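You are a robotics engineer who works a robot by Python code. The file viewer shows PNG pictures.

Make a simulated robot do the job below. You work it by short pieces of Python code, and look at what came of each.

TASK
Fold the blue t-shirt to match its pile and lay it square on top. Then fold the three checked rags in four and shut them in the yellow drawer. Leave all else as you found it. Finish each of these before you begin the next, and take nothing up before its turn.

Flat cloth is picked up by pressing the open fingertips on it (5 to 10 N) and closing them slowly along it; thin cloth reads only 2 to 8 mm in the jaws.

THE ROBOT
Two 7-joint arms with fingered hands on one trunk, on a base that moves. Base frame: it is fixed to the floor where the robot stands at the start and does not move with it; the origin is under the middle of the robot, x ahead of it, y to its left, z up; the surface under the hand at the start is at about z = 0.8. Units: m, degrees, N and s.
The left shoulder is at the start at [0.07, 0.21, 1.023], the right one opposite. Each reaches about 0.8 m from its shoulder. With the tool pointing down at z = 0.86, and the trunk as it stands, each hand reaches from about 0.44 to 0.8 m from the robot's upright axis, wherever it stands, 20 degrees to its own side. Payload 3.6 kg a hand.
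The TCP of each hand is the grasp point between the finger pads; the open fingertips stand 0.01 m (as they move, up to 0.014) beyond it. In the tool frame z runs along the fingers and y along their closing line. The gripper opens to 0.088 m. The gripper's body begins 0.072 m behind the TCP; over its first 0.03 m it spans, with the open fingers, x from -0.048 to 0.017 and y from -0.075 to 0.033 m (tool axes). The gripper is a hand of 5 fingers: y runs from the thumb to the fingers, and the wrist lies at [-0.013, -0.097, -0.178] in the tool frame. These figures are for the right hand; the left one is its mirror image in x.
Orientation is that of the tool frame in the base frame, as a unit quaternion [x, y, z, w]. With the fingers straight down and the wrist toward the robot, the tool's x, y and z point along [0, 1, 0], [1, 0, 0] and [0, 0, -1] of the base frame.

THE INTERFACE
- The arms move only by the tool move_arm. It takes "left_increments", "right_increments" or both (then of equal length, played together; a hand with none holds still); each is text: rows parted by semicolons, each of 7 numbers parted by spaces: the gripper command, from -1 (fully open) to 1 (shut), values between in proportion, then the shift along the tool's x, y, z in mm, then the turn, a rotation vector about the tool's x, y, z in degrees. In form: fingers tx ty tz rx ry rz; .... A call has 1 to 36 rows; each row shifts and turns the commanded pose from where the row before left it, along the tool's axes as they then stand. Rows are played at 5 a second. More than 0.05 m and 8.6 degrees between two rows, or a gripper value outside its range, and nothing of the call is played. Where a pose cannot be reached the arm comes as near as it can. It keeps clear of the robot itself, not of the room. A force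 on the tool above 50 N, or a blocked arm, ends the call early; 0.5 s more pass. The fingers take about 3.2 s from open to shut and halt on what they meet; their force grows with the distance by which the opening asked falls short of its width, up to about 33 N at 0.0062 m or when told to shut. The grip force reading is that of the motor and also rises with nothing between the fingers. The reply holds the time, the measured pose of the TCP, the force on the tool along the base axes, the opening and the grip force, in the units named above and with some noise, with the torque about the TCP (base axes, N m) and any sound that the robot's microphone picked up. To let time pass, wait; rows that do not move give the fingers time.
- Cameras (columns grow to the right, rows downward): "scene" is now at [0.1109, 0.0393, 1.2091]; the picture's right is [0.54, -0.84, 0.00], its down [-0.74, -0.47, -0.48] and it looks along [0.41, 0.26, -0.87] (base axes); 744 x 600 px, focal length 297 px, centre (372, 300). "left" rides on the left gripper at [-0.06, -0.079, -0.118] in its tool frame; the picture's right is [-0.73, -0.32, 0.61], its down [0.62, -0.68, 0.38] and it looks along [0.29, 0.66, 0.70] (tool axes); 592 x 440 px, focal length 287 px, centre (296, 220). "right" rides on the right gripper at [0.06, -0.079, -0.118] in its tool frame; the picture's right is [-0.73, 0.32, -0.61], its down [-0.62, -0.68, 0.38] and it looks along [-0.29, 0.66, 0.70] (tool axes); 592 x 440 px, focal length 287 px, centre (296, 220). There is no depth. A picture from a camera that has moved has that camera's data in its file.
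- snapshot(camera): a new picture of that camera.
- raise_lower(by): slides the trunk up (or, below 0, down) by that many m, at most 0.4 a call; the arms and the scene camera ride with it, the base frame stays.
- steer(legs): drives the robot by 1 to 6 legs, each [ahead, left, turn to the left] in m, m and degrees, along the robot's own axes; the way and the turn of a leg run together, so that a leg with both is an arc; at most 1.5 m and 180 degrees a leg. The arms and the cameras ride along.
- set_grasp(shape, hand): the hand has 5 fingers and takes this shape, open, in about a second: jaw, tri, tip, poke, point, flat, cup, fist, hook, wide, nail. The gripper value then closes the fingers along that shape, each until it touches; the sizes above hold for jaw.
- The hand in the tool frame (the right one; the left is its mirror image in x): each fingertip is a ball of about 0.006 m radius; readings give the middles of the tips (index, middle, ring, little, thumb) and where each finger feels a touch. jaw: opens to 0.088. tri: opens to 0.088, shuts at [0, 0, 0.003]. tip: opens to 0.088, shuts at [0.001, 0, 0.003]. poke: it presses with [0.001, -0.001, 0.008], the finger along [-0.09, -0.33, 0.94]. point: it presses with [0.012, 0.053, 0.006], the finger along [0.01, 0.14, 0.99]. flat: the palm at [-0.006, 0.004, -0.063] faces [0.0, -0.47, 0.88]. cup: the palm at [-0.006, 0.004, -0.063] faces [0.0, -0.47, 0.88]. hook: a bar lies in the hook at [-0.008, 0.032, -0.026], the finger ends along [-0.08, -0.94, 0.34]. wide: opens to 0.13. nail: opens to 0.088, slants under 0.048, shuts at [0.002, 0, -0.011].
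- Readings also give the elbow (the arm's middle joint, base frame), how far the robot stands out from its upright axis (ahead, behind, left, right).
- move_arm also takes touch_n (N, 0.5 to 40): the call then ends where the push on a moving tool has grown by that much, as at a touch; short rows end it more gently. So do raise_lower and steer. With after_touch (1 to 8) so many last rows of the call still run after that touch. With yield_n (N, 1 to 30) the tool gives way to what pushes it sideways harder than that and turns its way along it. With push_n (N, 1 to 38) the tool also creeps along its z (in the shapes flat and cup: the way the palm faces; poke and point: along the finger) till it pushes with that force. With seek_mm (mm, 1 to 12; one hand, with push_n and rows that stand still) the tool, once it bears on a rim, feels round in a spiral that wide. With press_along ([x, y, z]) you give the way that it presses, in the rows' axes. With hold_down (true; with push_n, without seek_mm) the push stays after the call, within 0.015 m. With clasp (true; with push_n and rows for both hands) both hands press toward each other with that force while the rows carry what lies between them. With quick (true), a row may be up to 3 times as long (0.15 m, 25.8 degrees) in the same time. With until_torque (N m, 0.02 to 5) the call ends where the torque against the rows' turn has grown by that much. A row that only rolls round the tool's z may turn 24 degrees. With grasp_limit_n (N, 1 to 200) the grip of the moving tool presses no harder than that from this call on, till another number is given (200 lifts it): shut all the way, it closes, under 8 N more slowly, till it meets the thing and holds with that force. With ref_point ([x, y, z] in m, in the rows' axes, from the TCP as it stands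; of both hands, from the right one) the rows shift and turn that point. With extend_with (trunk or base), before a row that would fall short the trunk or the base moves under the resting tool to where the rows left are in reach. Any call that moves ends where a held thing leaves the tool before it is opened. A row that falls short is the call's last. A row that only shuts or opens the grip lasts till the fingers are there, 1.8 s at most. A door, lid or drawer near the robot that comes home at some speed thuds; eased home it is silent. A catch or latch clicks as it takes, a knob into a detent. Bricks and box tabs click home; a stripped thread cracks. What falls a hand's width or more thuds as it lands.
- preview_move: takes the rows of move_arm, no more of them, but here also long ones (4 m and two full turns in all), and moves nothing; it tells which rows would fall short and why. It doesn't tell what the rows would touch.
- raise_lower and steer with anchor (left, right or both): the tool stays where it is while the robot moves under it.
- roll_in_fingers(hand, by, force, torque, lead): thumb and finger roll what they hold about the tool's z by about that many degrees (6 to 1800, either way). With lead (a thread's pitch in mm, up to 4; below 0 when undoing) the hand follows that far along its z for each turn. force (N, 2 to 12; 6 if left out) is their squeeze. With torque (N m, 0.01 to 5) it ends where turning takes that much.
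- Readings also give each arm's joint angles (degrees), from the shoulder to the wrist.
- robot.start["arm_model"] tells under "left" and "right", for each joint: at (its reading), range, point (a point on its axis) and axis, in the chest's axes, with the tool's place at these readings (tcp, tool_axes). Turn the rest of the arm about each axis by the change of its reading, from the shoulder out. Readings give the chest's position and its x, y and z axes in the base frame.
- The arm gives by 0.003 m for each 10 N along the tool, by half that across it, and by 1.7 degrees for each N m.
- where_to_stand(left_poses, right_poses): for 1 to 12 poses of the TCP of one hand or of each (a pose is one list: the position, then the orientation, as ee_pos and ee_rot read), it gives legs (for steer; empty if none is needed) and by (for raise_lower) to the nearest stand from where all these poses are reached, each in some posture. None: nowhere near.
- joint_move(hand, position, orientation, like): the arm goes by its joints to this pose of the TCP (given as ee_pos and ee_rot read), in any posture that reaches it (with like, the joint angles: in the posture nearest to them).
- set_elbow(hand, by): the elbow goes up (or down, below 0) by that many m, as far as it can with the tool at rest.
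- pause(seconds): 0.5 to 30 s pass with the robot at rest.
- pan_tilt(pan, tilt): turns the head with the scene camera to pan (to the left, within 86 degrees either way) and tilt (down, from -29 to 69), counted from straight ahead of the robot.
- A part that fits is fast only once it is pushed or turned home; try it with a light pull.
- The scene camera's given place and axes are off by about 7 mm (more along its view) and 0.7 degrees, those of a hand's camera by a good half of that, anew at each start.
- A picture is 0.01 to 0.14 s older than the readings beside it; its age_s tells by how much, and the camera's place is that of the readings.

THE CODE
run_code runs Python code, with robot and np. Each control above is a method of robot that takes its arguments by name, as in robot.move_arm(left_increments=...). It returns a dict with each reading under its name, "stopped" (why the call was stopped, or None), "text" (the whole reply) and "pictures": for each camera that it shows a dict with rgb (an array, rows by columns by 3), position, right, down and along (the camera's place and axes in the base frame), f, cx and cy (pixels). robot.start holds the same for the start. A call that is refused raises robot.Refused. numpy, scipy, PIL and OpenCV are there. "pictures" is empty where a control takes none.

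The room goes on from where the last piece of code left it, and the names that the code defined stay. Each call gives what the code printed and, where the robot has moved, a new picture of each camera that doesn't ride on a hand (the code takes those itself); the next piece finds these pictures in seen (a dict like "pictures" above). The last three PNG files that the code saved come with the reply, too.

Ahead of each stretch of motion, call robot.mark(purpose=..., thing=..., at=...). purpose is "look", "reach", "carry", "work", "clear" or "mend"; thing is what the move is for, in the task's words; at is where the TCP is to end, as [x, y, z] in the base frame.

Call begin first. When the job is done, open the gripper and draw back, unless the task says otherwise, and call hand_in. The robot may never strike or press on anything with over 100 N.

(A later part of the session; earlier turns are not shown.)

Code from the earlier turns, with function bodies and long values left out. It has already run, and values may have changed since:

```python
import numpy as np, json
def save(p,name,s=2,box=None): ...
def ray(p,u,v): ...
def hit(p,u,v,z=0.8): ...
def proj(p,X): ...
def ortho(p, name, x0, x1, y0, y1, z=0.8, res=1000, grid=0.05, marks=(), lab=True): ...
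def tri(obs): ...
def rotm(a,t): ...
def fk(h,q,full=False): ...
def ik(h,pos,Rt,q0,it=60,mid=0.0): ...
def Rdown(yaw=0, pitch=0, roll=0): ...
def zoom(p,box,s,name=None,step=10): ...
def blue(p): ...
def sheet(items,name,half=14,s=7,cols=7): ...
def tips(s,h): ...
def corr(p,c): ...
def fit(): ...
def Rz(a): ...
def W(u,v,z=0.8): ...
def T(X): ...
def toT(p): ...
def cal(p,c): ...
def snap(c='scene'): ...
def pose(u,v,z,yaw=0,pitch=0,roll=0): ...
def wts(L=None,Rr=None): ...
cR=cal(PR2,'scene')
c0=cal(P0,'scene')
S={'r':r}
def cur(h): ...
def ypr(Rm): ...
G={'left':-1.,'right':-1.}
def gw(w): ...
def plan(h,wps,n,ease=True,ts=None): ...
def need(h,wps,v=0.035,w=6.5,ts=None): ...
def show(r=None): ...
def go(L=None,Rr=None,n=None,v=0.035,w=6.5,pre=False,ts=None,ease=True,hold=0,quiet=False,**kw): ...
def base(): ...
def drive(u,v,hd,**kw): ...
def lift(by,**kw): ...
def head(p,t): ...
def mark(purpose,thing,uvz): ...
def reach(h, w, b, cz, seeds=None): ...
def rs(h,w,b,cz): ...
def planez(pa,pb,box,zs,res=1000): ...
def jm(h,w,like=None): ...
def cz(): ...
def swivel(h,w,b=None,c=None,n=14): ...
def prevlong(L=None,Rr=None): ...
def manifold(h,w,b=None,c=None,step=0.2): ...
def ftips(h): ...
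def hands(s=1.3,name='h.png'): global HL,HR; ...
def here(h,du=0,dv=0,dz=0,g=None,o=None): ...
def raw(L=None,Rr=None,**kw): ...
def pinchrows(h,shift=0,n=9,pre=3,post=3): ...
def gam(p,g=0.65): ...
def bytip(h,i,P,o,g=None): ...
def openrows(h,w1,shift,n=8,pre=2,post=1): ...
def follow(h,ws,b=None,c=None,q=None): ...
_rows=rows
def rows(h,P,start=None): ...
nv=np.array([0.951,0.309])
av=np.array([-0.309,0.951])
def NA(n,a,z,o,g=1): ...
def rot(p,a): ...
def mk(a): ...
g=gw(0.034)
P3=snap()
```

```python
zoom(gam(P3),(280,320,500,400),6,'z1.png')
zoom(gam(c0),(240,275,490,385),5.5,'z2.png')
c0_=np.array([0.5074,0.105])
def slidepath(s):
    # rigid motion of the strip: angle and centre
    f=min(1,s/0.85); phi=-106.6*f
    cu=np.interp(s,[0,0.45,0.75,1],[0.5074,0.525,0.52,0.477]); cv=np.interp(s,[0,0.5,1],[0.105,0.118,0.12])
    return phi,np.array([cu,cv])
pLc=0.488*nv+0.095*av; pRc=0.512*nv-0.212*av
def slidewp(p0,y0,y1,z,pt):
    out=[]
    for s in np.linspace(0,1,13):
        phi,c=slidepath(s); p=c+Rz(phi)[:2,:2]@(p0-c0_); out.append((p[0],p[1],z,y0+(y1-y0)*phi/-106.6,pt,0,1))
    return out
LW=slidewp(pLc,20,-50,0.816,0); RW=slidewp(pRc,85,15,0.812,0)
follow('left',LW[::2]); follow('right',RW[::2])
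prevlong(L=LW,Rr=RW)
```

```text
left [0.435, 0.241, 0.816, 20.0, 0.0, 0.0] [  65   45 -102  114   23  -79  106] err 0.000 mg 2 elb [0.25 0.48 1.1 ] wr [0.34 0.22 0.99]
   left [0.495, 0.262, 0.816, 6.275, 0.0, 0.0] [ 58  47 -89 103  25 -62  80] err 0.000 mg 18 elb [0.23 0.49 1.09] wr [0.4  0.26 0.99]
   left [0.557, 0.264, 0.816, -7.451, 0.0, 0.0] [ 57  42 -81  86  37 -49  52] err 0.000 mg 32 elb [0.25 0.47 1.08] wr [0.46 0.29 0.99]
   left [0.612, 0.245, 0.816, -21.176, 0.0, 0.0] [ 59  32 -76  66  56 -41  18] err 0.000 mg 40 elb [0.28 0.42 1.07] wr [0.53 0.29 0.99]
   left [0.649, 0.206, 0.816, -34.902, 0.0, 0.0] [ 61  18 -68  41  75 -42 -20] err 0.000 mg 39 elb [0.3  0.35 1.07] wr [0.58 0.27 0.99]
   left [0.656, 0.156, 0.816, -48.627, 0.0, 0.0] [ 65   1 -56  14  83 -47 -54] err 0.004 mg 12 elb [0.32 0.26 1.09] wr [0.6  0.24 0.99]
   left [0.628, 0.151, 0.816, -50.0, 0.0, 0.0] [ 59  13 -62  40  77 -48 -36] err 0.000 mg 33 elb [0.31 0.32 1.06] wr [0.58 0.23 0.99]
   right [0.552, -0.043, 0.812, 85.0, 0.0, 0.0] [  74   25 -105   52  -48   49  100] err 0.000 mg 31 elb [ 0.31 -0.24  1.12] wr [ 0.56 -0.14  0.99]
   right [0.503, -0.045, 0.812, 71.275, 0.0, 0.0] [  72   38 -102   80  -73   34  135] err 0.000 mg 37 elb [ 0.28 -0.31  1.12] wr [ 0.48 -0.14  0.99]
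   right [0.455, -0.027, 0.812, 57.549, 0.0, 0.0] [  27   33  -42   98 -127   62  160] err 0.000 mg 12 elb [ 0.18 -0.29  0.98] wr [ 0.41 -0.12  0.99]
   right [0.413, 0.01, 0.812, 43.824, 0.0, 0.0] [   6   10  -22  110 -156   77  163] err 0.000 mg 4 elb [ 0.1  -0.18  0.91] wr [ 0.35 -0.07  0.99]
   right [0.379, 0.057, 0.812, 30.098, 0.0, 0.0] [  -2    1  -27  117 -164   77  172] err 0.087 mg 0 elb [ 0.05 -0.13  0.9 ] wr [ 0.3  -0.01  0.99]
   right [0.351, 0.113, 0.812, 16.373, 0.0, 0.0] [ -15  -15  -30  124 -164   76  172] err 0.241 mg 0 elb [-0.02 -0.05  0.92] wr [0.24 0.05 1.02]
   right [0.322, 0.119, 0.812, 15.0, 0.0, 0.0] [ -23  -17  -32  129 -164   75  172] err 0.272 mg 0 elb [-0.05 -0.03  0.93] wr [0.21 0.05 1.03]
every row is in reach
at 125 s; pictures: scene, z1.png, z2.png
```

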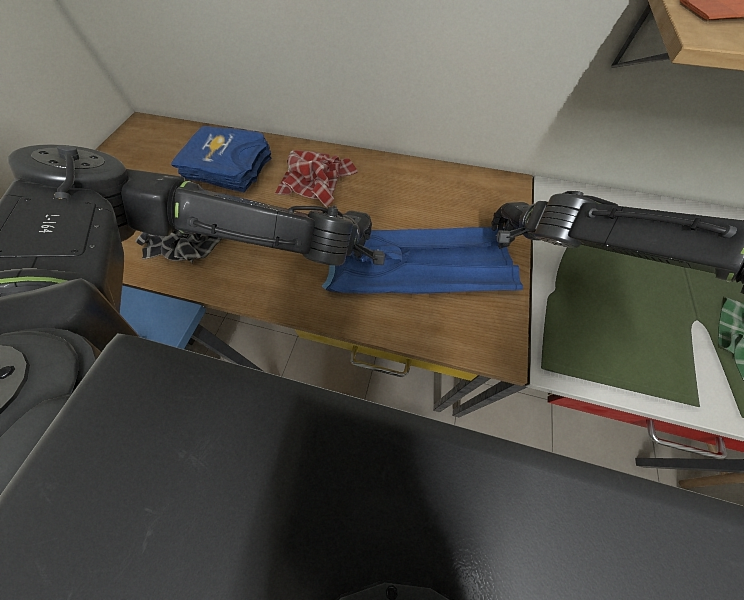

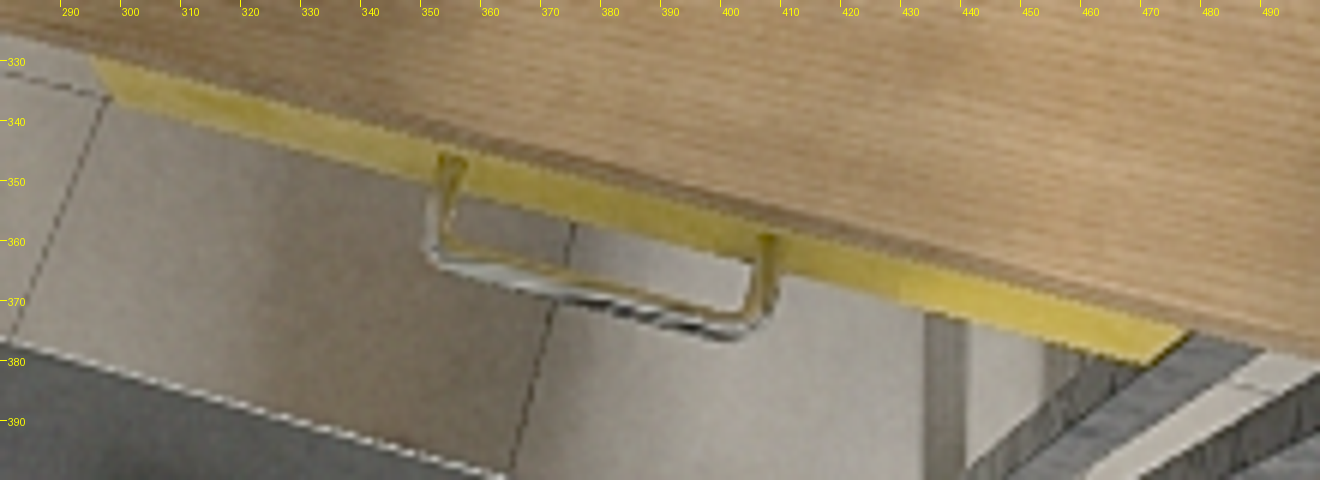

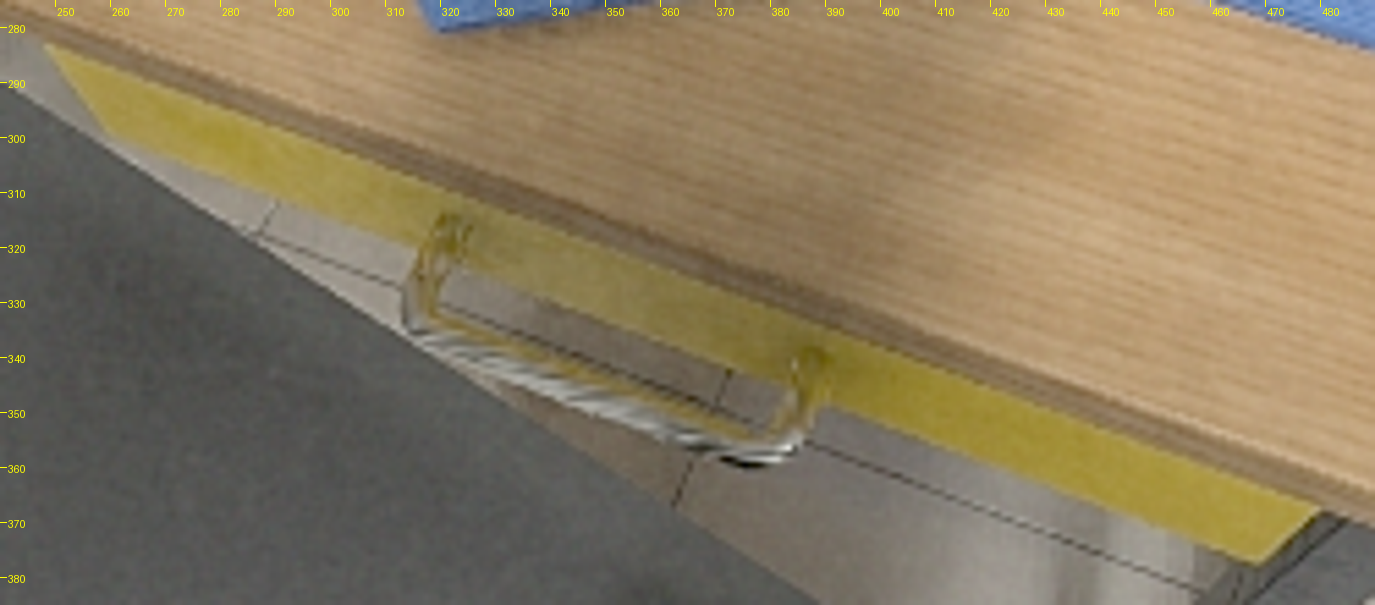

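```python
print('post L',tri([(P3,355.3,347),(c0,322.3,316.5)]))
print('post R',tri([(P3,408,360.5),(c0,387.5,341),(cR,230.5,499)]))
print('bar L',tri([(P3,354,361.5),(c0,317,333)]))
print('bar R',tri([(P3,404.5,373.5),(c0,381,356)]))
print('front bottom R',tri([(P3,471,381),(c0,469,377.5),(cR,320,431)]))
print('front bottom L',tri([(P3,299,337.5),(c0,259.5,299.5)]))
for y0,y1 in [(55,15),(45,20)]:
    RW=slidewp(pRc,y0,y1,0.812,0); follow('right',RW[::2])
LW=slidewp(pLc,5,-40,0.816,0); prevlong(L=LW,Rr=RW)
```

```text
post L (array([0.29036465, 0.20006908, 0.71643702]), [array([-0.1,  0.2]), array([ 0.2, -0.2])])
post R (array([0.2933634 , 0.07342544, 0.70482235]), [array([-0.3,  0.4]), array([0.2, 0.5]), array([-0.8, -1. ])])
bar L (array([0.25507573, 0.19178485, 0.72370545]), [array([ 0. , -0.1]), array([-0. ,  0.1])])
bar R (array([0.26176501, 0.07438924, 0.71058646]), [array([ 0.1, -0.2]), array([-0.2,  0.2])])
front bottom R (array([ 0.29196551, -0.07989081,  0.68242192]), [array([ 0.1, -0.2]), array([0. , 0.1]), array([0.1, 0.3])])
front bottom L (array([0.29109057, 0.35262181, 0.67482159]), [array([ 0.1, -0.2]), array([-0.1,  0.2])])
   right [0.552, -0.043, 0.812, 55.0, 0.0, 0.0] [  92   22 -142   72  -14   12  114] err 0.000 mg 5 elb [ 0.33 -0.24  1.19] wr [ 0.51 -0.13  0.99]
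   right [0.503, -0.045, 0.812, 47.157, 0.0, 0.0] [  96   27 -145   90   28   -6   78] err 0.000 mg 2 elb [ 0.32 -0.26  1.21] wr [ 0.45 -0.12  0.99]
   right [0.455, -0.027, 0.812, 39.314, 0.0, 0.0] [ 63  45 -96 104  40 -40  40] err 0.000 mg 40 elb [ 0.25 -0.33  1.09] wr [ 0.39 -0.1   0.99]
   right [0.413, 0.01, 0.812, 31.471, 0.0, 0.0] [ 50  41 -85 113  25 -56  52] err 0.000 mg 24 elb [ 0.23 -0.32  1.05] wr [ 0.34 -0.05  0.99]
   right [0.379, 0.057, 0.812, 23.627, 0.0, 0.0] [ 49  32 -89 116  16 -70  68] err 0.000 mg 11 elb [ 0.24 -0.28  1.03] wr [0.3  0.01 0.99]
   right [0.351, 0.113, 0.812, 15.784, 0.0, 0.0] [  57   19 -102  113   15  -81   89] err 0.000 mg 0 elb [ 0.29 -0.21  1.04] wr [0.26 0.07 0.99]
   right [0.322, 0.119, 0.812, 15.0, 0.0, 0.0] [  69   13 -116  116   20  -81  106] err 0.006 mg 0 elb [ 0.32 -0.18  1.09] wr [0.23 0.08 0.99]
   right [0.552, -0.043, 0.812, 45.0, 0.0, 0.0] [  96   18 -147   77   30    3   85] err 0.035 mg 0 elb [ 0.33 -0.22  1.22] wr [ 0.5  -0.11  1.  ]
   right [0.503, -0.045, 0.812, 40.098, 0.0, 0.0] [  69   42 -101   93   54  -32   29] err 0.000 mg 46 elb [ 0.27 -0.32  1.11] wr [ 0.44 -0.12  0.99]
   right [0.455, -0.027, 0.812, 35.196, 0.0, 0.0] [ 53  44 -84 105  37 -47  38] err 0.000 mg 34 elb [ 0.23 -0.33  1.06] wr [ 0.38 -0.09  0.99]
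   right [0.413, 0.01, 0.812, 30.294, 0.0, 0.0] [ 47  41 -82 113  24 -58  51] err 0.000 mg 23 elb [ 0.22 -0.32  1.04] wr [ 0.34 -0.05  0.99]
   right [0.379, 0.057, 0.812, 25.392, 0.0, 0.0] [ 47  33 -87 116  16 -69  65] err 0.000 mg 12 elb [ 0.24 -0.28  1.02] wr [0.3  0.   0.99]
   right [0.351, 0.113, 0.812, 20.49, 0.0, 0.0] [ 53  21 -97 114  14 -79  80] err 0.000 mg 2 elb [ 0.27 -0.22  1.02] wr [0.26 0.07 0.99]
   right [0.322, 0.119, 0.812, 20.0, 0.0, 0.0] [  59   18 -106  117   14  -81   91] err 0.003 mg 0 elb [ 0.29 -0.21  1.04] wr [0.24 0.07 0.99]
every row is in reach
at 125 s; pictures: scene
```

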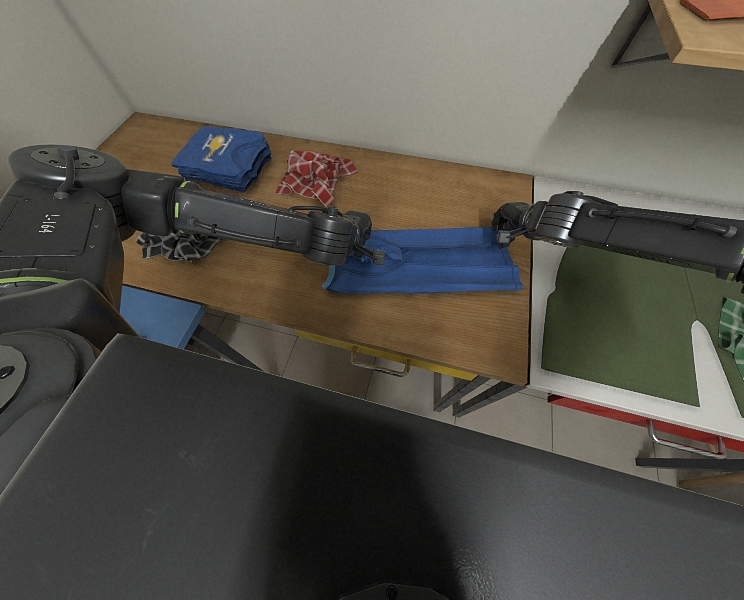

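```python
pLc=0.47*nv+0.11*av; pRc=0.512*nv-0.215*av
def slidewp2(h,p0,y0,y1,z,pt,ss):
    out=[]
    for s in ss:
        phi,c=slidepath(s); p=c+Rz(phi)[:2,:2]@(p0-c0_); out.append(bytip(h,4,(p[0],p[1],z),(y0+(y1-y0)*phi/-106.6,pt,0)))
    return out
ss=np.linspace(0,1,21)
LW=slidewp2('left',pLc,0,-35,0.810,13,ss); RW=slidewp2('right',pRc,32,28,0.808,14,ss)
prevlong(L=LW,Rr=RW); follow('right',RW[::4]); follow('left',LW[::4])
```

```text
every row is in reach
   right [0.572, -0.034, 0.816, 32.0, 14.0, 0.0] [ 62  37 -93  82  33 -23  46] err 0.000 mg 54 elb [ 0.27 -0.3   1.08] wr [ 0.46 -0.12  0.97]
   right [0.512, -0.034, 0.816, 31.059, 14.0, 0.0] [ 47  44 -77  98  23 -33  45] err 0.000 mg 46 elb [ 0.22 -0.33  1.05] wr [ 0.4  -0.12  0.97]
   right [0.455, -0.005, 0.816, 30.118, 14.0, 0.0] [ 36  43 -70 109  12 -44  49] err 0.000 mg 34 elb [ 0.19 -0.33  1.01] wr [ 0.34 -0.08  0.97]
   right [0.407, 0.047, 0.816, 29.176, 14.0, 0.0] [ 27  36 -67 116   2 -55  50] err 0.000 mg 26 elb [ 0.17 -0.3   0.98] wr [ 0.29 -0.03  0.97]
   right [0.374, 0.112, 0.816, 28.235, 14.0, 0.0] [ 18  22 -64 115  -8 -63  45] err 0.000 mg 17 elb [ 0.14 -0.23  0.93] wr [0.26 0.04 0.97]
   right [0.338, 0.13, 0.816, 28.0, 14.0, 0.0] [  5  15 -57 117 -15 -64  35] err 0.000 mg 16 elb [ 0.08 -0.19  0.91] wr [0.22 0.05 0.97]
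   left [0.435, 0.25, 0.818, 0.0, 13.0, 0.0] [ 40  54 -81 119  -3 -64  86] err 0.000 mg 16 elb [0.17 0.51 1.05] wr [0.3  0.26 0.97]
   left [0.513, 0.278, 0.818, -8.235, 13.0, 0.0] [ 42  52 -73 103  11 -44  67] err 0.000 mg 36 elb [0.18 0.51 1.06] wr [0.38 0.31 0.97]
   left [0.595, 0.274, 0.818, -16.471, 13.0, 0.0] [ 51  43 -73  80  32 -30  42] err 0.000 mg 50 elb [0.23 0.47 1.06] wr [0.47 0.32 0.97]
   left [0.658, 0.237, 0.818, -24.706, 13.0, 0.0] [ 58  28 -75  55  65 -23   4] err 0.000 mg 51 elb [0.28 0.4  1.06] wr [0.54 0.31 0.97]
   left [0.689, 0.174, 0.818, -32.941, 13.0, 0.0] [ 60   8 -59  26  85 -29 -40] err 0.000 mg 23 elb [0.31 0.3  1.07] wr [0.58 0.26 0.97]
   left [0.661, 0.157, 0.818, -35.0, 13.0, 0.0] [ 55  16 -62  46  71 -29 -20] err 0.000 mg 39 elb [0.29 0.34 1.05] wr [0.56 0.24 0.97]
at 125 s; pictures: scene
```

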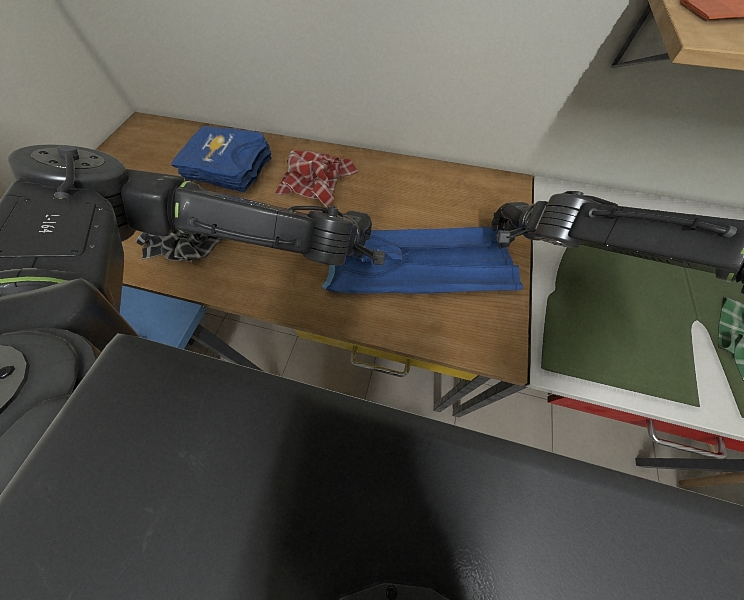

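```python
mark('work','blue t-shirt',RW[-1])
up=lambda w,dz:(w[0],w[1],w[2]+dz,*w[3:])
go(L=[up(LW[0],0.025),up(LW[0],0.001)],Rr=[up(RW[0],0.02),up(RW[0],0.001)],n=8,ts=[.55,1])
def flat(h,ws):
    z=cur(h)[0][2]; return [(w[0],w[1],z,*w[3:]) for w in ws]
def pushpath(L=None,Rr=None,n=16,pre=3,ts=None,**kw):
    a={}
    for h,ws in (('left',L),('right',Rr)):
        if ws is None: continue
        P=plan(h,flat(h,ws),n,True,ts); p,Rm=cur(h)
        P=np.vstack([[list(p)+list(ypr(Rm))+[G[h]]]]*pre+[P]) if pre else P
        a[h+'_increments']=_rows(h,P); G[h]=float(P[-1,6])
    r=robot.move_arm(**a,**kw); S['r']=r; show(); return r
pushpath(L=LW[1:10],Rr=RW[1:10],n=16,ts=np.arange(1,10)/9,push_n=3.5)
P3=snap(); ortho(gam(P3),'o0.png',0.22,0.82,-0.2,0.45,z=0.806,res=1700,grid=0.025,marks=[ftips('left')[4],ftips('right')[4]])
hands()
```

```text
t 127.3 stopped None {}
  left [0.4341 0.2502 0.8198] [-0.2 12.8  0.2] F [0.2 0.4 1.6] w 0.0303 gf 0.2 q [65.2, 52.8, -110.9, 120.5, -1.8, -66.2, 102.9] elb [0.23 0.51 1.11]
  right [ 0.5719 -0.0335  0.8177] [32.  13.9 -0.2] F [ 0.7 -1.   2. ] w 0.0336 gf 0.0 q [72.2, 37.0, -108.4, 84.7, 19.7, -20.3, 69.1] elb [ 0.29 -0.3   1.12]
t 131.7 stopped None {}
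  left [0.6144 0.2684 0.8197] [-18.4  12.9   0.1] F [-0.3  0.5  0.4] w 0.0321 gf 0.1 q [77.1, 39.2, -114.9, 76.5, 21.5, -18.4, 78.8] elb [0.29 0.46 1.14]
  right [0.4444 0.0069 0.8135] [30.1 14.2  0.2] F [ 1.7 -1.2  3.2] w 0.0189 gf 1.2 q [56.1, 44.1, -97.9, 112.2, 1.4, -44.5, 75.8] elb [ 0.24 -0.33  1.07]
at 132 s; pictures: scene, o0.png, h.png
```

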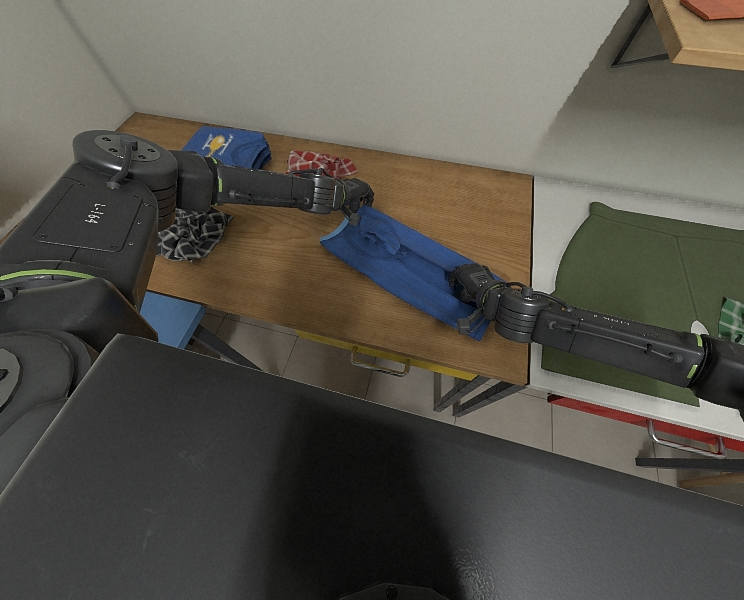

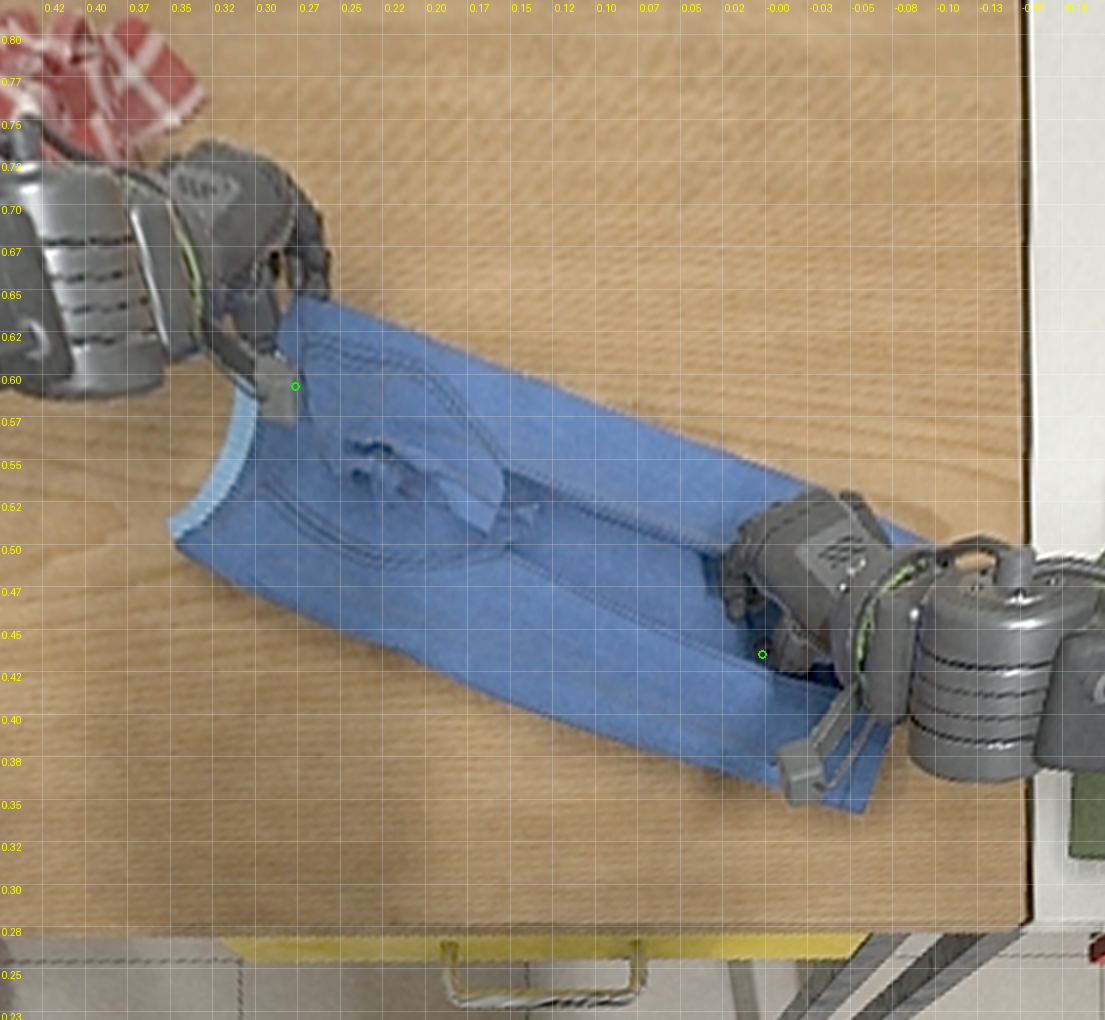

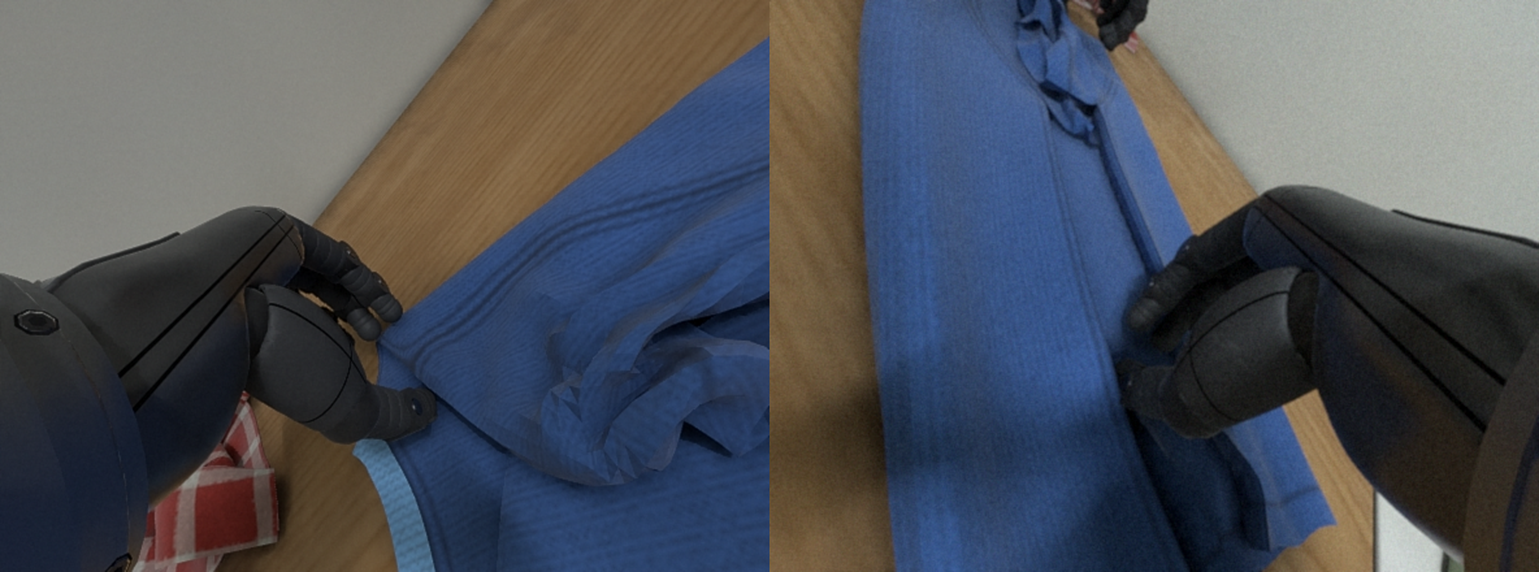

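```python
print(np.round(ftips('left'),4)); print(np.round(ftips('right'),4))
ortho(gam(HR),'o2.png',0.32,0.62,-0.16,0.2,z=0.805,res=2800,grid=0.02,marks=ftips('right'))
```

```text
[[0.6342 0.2559 0.8206]
 [0.6397 0.2692 0.8206]
 [0.6435 0.2846 0.8252]
 [0.6463 0.2957 0.8351]
 [0.5928 0.2763 0.8116]]
[[ 0.4537  0.0183  0.8139]
 [ 0.4614  0.0065  0.8145]
 [ 0.4645 -0.0087  0.8146]
 [ 0.47   -0.0196  0.8263]
 [ 0.4351  0.0017  0.809 ]]
at 132 s; pictures: o2.png
```

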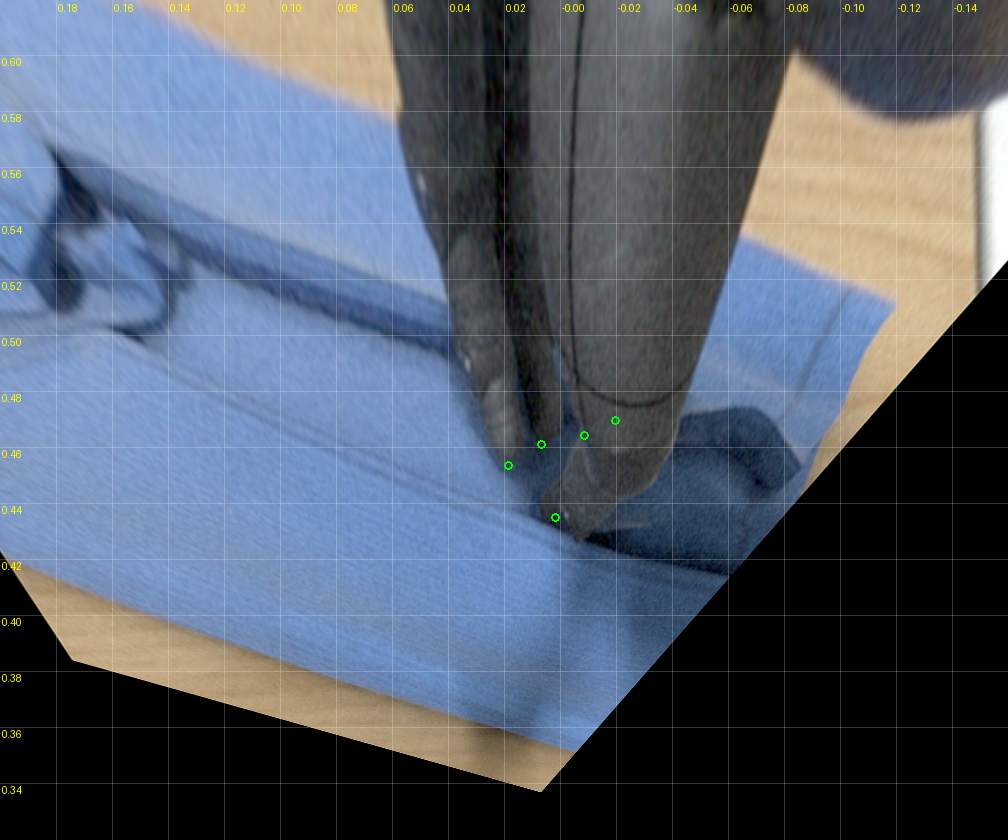

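```python
go(L=[here('left',dz=-0.0052)],n=3)
def turnwp(h,c0,c1,cm,phi,y1,n=8):
    t=ftips(h)[4]; p,Rm=cur(h); o=ypr(Rm); out=[]
    for s in np.arange(1,n+1)/n:
        c=(1-s)**2*np.array(c0)+2*s*(1-s)*np.array(cm)+s*s*np.array(c1)
        q=c+Rz(phi*s)[:2,:2]@(t[:2]-np.array(c0))
        out.append(bytip(h,4,(q[0],q[1],t[2]-0.0003*max(0,T(S['r'][h+'_contact_force'])[2]-1)*(T(S['r'][h+'_contact_force'])[2]>2.5)),(o[0]+(y1-o[0])*s,o[1],0)))
    return out
A=((0.508,0.119),(0.515,0.12),(0.515,0.12),-40)
go(L=turnwp('left',*A,-32),Rr=turnwp('right',*A,27),n=14,ts=np.arange(1,9)/8)
P3=snap(); ortho(gam(P3),'o0.png',0.22,0.82,-0.2,0.45,z=0.806,res=1700,grid=0.025,marks=[ftips('left')[4],ftips('right')[4]])
hands()
```

```text
t 132.9 stopped None {}
  left [0.6142 0.2681 0.8167] [-18.4  12.9   0.1] F [-0.7  0.7  5.2] w 0.0327 gf 0.2 q [76.6, 38.8, -114.7, 75.7, 21.4, -18.1, 78.8] elb [0.29 0.45 1.14]
  right [0.4441 0.0069 0.8134] [30.1 14.2  0.2] F [ 1.3 -1.2  4.5] w 0.0153 gf 0.6 q [56.1, 44.1, -97.9, 112.0, 1.4, -44.4, 75.8] elb [ 0.24 -0.33  1.07]
t 137.1 stopped None {}
  left [0.7007 0.1729 0.8165] [-32.2  12.8   0. ] F [-0.3  0.9  2.5] w 0.0336 gf 0.0 q [74.6, 2.4, -147.9, 19.2, 22.5, 20.6, 107.6] elb [0.33 0.28 1.1 ]
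  right [0.3934 0.082  0.8133] [26.9 14.  -0.4] F [ 0.2 -2.1  4.3] w 0.0093 gf 0.8 q [50.2, 31.7, -97.3, 115.8, -4.1, -63.9, 79.2] elb [ 0.25 -0.28  1.03]
at 138 s; pictures: scene, o0.png, h.png
```

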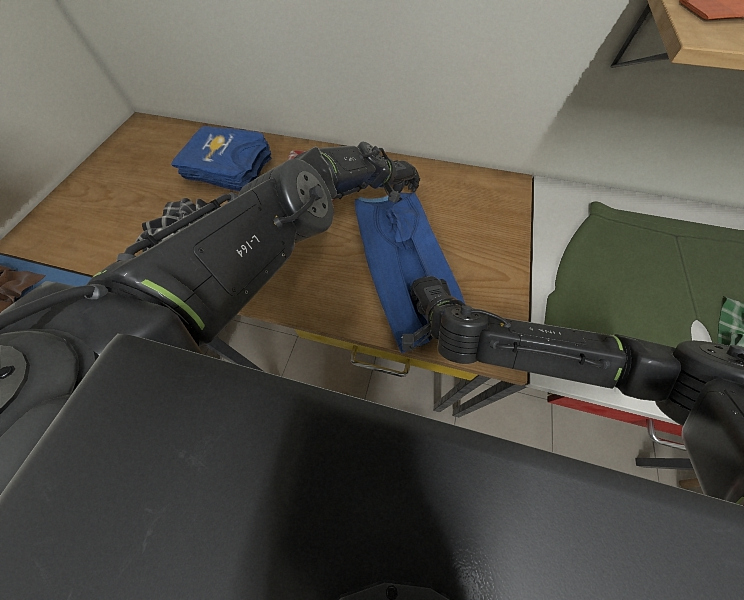

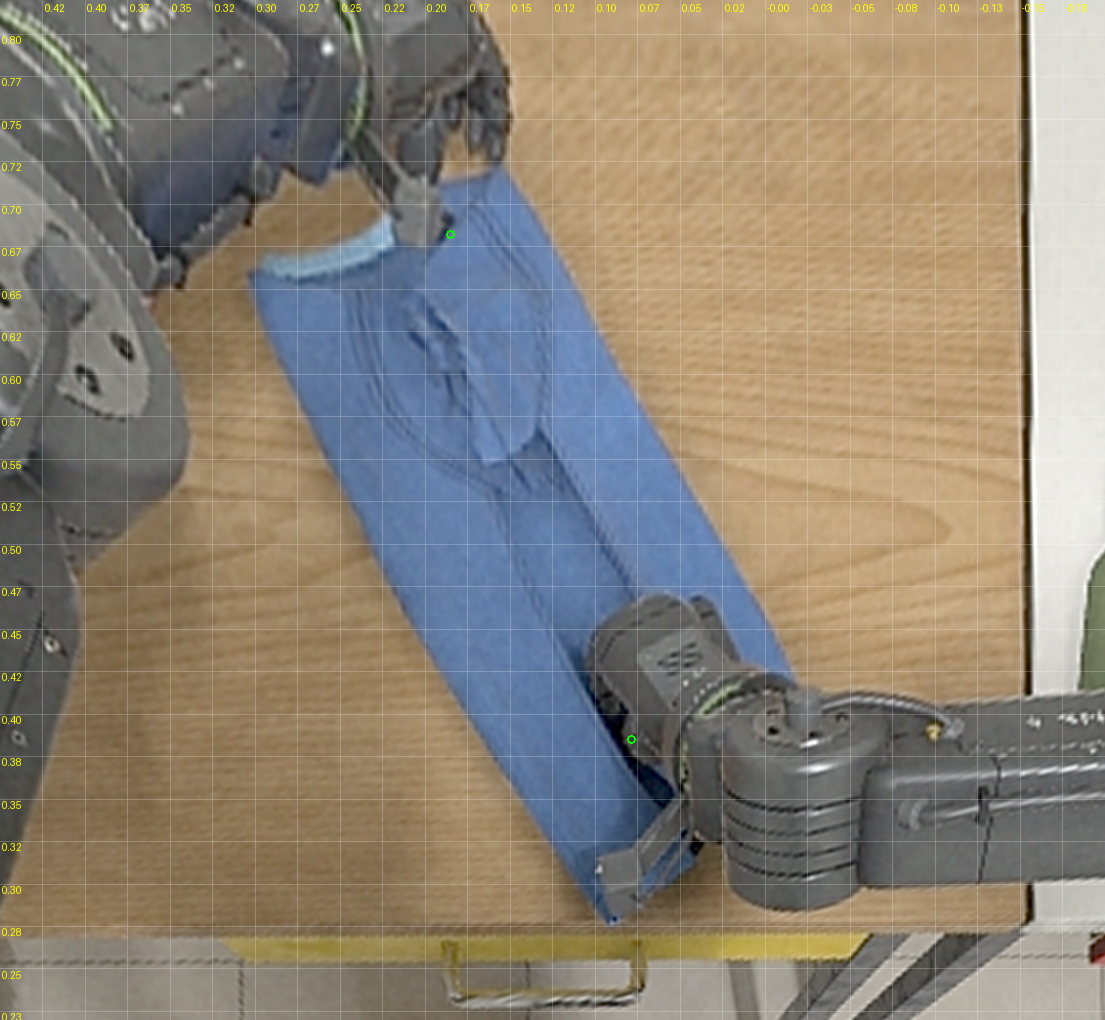

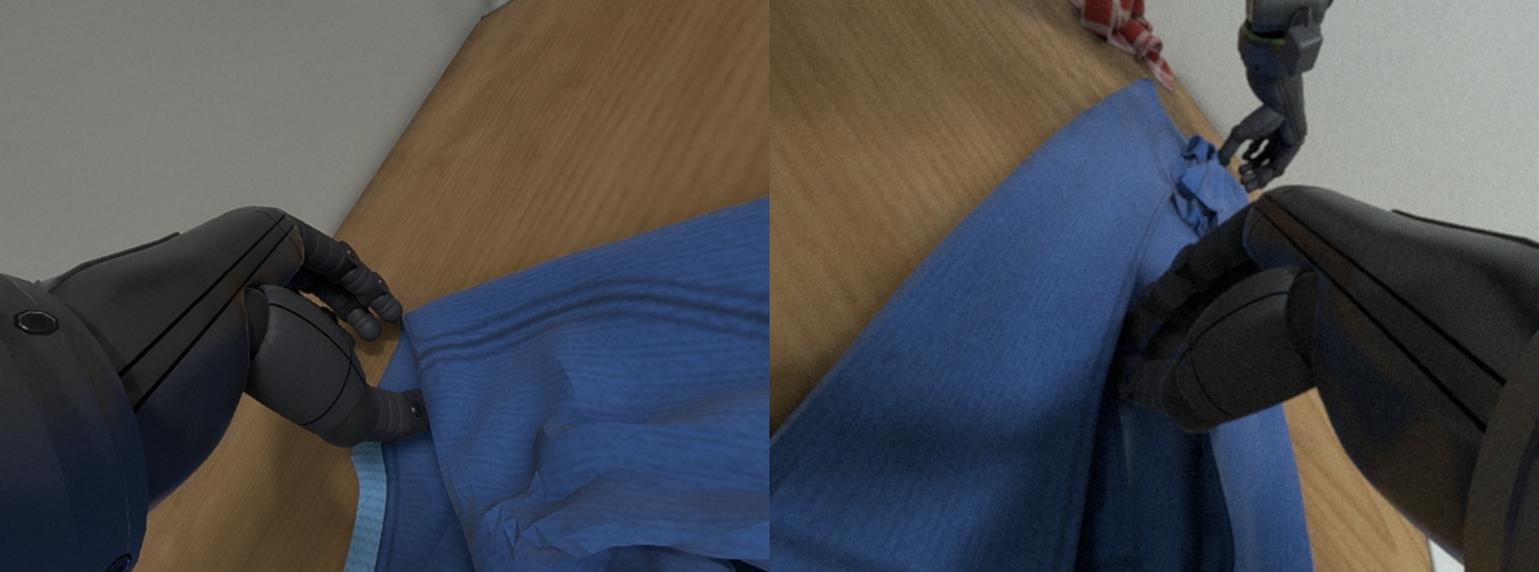

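```python
A=((0.515,0.125),(0.477,0.11),(0.496,0.118),-29)
Lw=turnwp('left',*A,-22); Rw=turnwp('right',*A,24)
r=go(L=Lw,Rr=Rw,n=12,ts=np.arange(1,9)/8,pre=True)
if 'every row' in r['text']:
    go(L=Lw,Rr=Rw,n=12,ts=np.arange(1,9)/8)
    P3=snap(); ortho(gam(P3),'o0.png',0.2,0.8,-0.1,0.35,z=0.806,res=1900,grid=0.02,marks=[ftips('left')[4],ftips('right')[4]])
    hands()
```

```text
12 rows: left hand would fall short: row 12 (row 12: joint 5, 7 at its end (1 is at the shoulder); short by 0.007 m and 1.0 degrees; another posture of the arm reaches the last pose; with extend_with the robot looks for a place from which the rows are in reach)
left fingertips at the last pose, as now bent (base frame): [[0.668, 0.186, 0.818], [0.671, 0.2, 0.818], [0.673, 0.214, 0.822], [0.675, 0.226, 0.832], [0.624, 0.2, 0.809]]
right fingertips at the last pose, as now bent (base frame): [[0.324, 0.207, 0.812], [0.332, 0.196, 0.812], [0.334, 0.181, 0.813], [0.341, 0.17, 0.824], [0.31, 0.192, 0.809]]
at 138 s; pictures: scene
```

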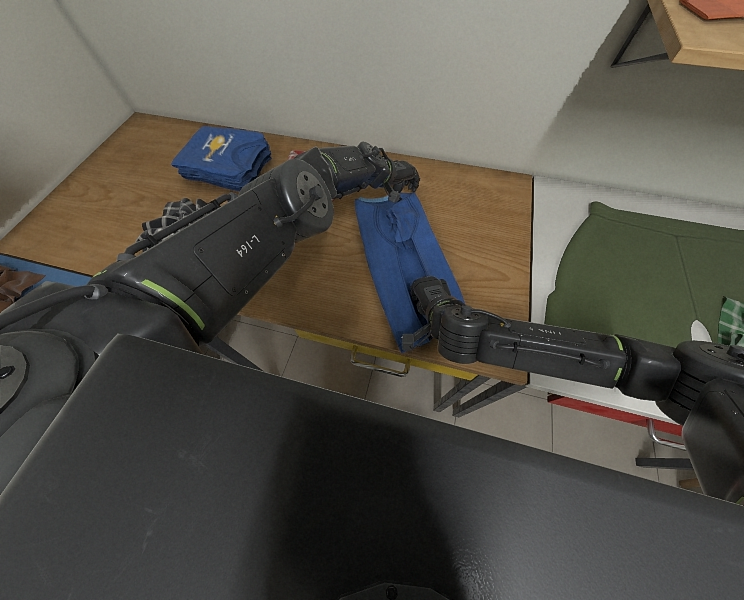

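```python
ok=None
for yl in [-32,-38,-45,-27,0]:
    Lw=turnwp('left',*A,yl)
    P=plan('left',Lw,12,True,np.arange(1,9)/8); r=robot.preview_move(left_increments=rows('left',P)); print(yl,r['text'].split('\n')[0][:150])
    if 'every row' in r['text']: ok=yl; break
if ok is not None:
    go(L=Lw,Rr=Rw,n=12,ts=np.arange(1,9)/8)
    P3=snap(); ortho(gam(P3),'o0.png',0.2,0.8,-0.1,0.35,z=0.806,res=1900,grid=0.02,marks=[ftips('left')[4],ftips('right')[4]])
    hands()
```

```text
-32 every row is in reach
t 140.9 stopped None {}
  left [0.6699 0.0695 0.817 ] [-32.2  12.8   0. ] F [1.1 1.8 4. ] w 0.0321 gf 0.1 q [81.1, -2.9, -146.1, 37.7, 9.3, 2.9, 123.2] elb [0.34 0.25 1.14]
  right [0.3496 0.1352 0.8134] [24.1 14.2  0.1] F [ 0.9 -1.3  2.5] w 0.0093 gf 0.6 q [45.3, 21.3, -98.2, 115.5, -8.7, -76.4, 81.6] elb [ 0.25 -0.22  1.  ]
at 141 s; pictures: scene, o0.png, h.png
```

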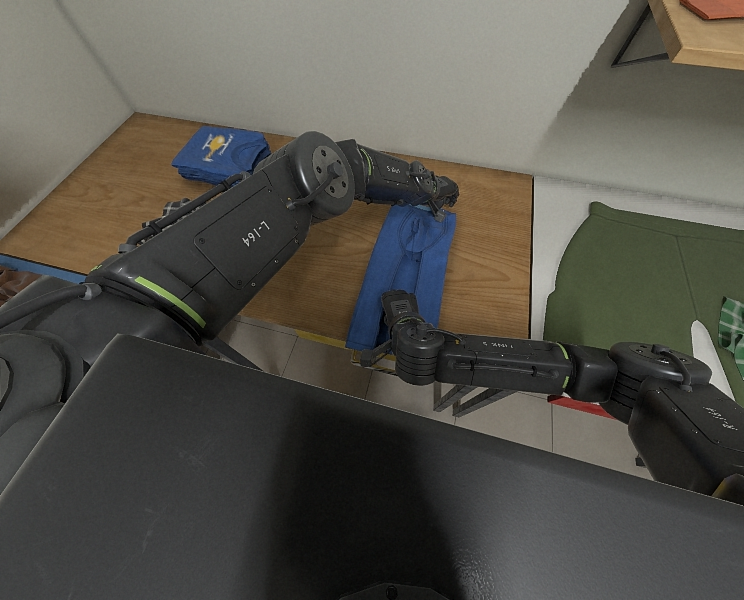

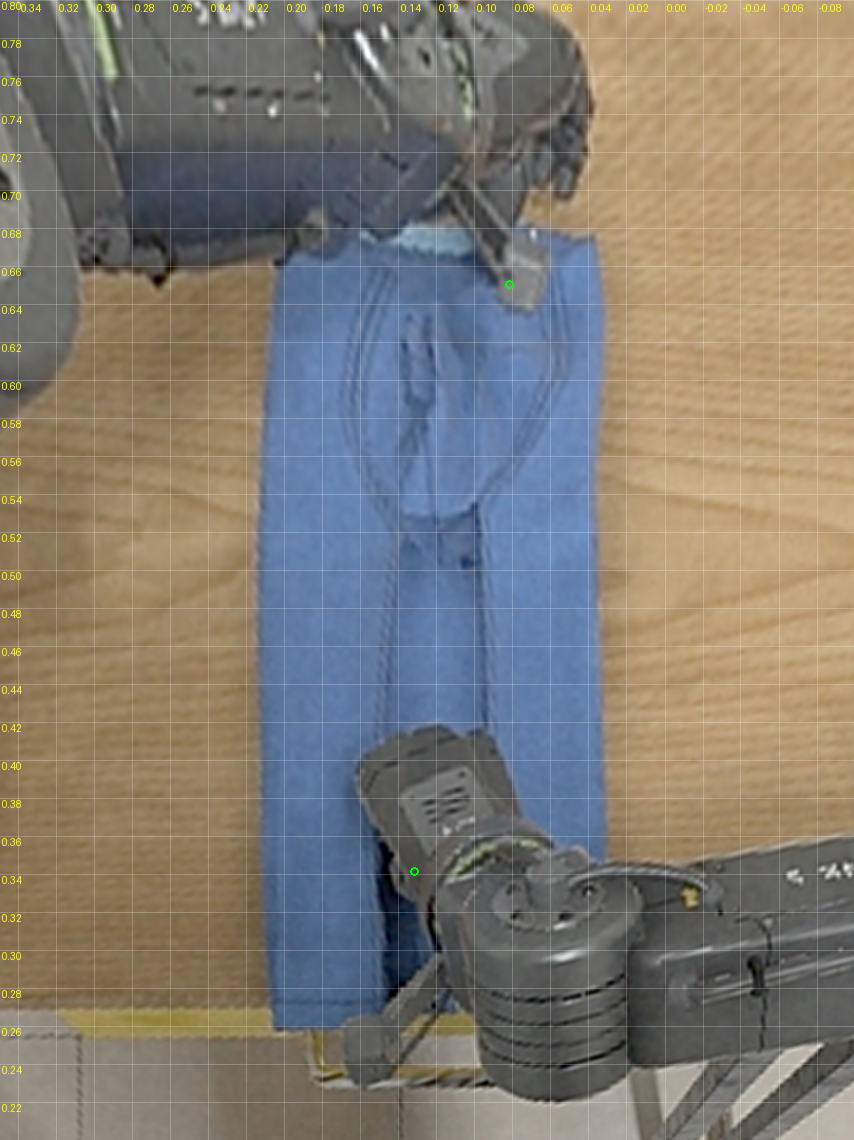

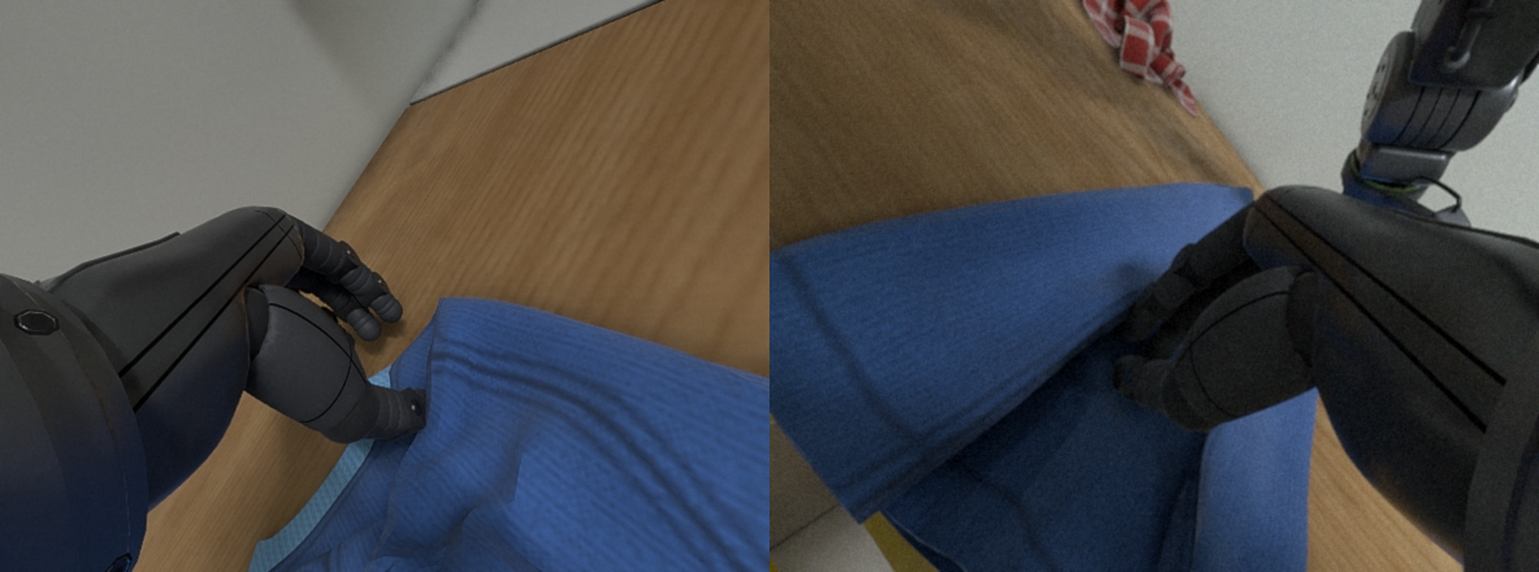

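```python
go(L=[here('left',du=-0.012)],Rr=[here('right',du=-0.012)],n=3,quiet=True)
mark('reach','blue t-shirt',(0.655,0.187,0.83))
pl=cur('left')[0]; pr=cur('right')[0]; g=gw(0.032)
Lw=[(pl[0]+0.004,pl[1]+0.006,0.85,-28,12,0,g),(0.65,0.15,0.862,-20,9,0,g),(0.645,0.195,0.86,-18,6,0,g),(0.645,0.195,0.855,-18,5,0,g)]
Rw=[(pr[0],pr[1]-0.012,0.846,24,14,0,g),(0.45,0.06,0.87,22,12,0,g),(0.58,0.04,0.87,19,8,0,g),(0.63,0.048,0.855,18,6,0,g)]
r=go(L=Lw,Rr=Rw,ts=[.18,.48,.8,1],n=16,pre=True)
if 'every row' in r['text']:
    go(L=Lw,Rr=Rw,ts=[.18,.48,.8,1],n=16)
    P3=snap(); ortho(gam(P3),'o0.png',0.2,0.8,-0.1,0.35,z=0.806,res=1900,grid=0.02)
    hands()
    ortho(gam(HL),'o1.png',0.56,0.76,0.0,0.26,z=0.806,res=3000,grid=0.02,marks=ftips('left'))
```

```text
16 rows: every row is in reach
left fingertips at the last pose, as now bent (base frame): [[0.619, 0.303, 0.853], [0.621, 0.317, 0.853], [0.623, 0.332, 0.857], [0.625, 0.344, 0.867], [0.572, 0.313, 0.851]]
right fingertips at the last pose, as now bent (base frame): [[0.628, 0.177, 0.855], [0.635, 0.165, 0.856], [0.642, 0.151, 0.859], [0.648, 0.141, 0.869], [0.59, 0.151, 0.853]]
t 147.1 stopped None {}
  left [0.6437 0.1954 0.8548] [-17.9   5.1  -0.3] F [0.  0.2 0. ] w 0.0312 gf 0.1 q [86.9, 24.1, -122.3, 67.8, 60.0, -23.6, 56.5] elb [0.33 0.39 1.18]
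  right [0.6292 0.0471 0.8565] [18.   6.3 -0. ] F [ 0.3 -0.8  0.3] w 0.0348 gf 0.0 q [60.6, 17.0, -74.8, 68.0, 34.2, -49.1, 42.3] elb [ 0.31 -0.2   1.06]
at 147 s; pictures: scene, o0.png, h.png, o1.png
```

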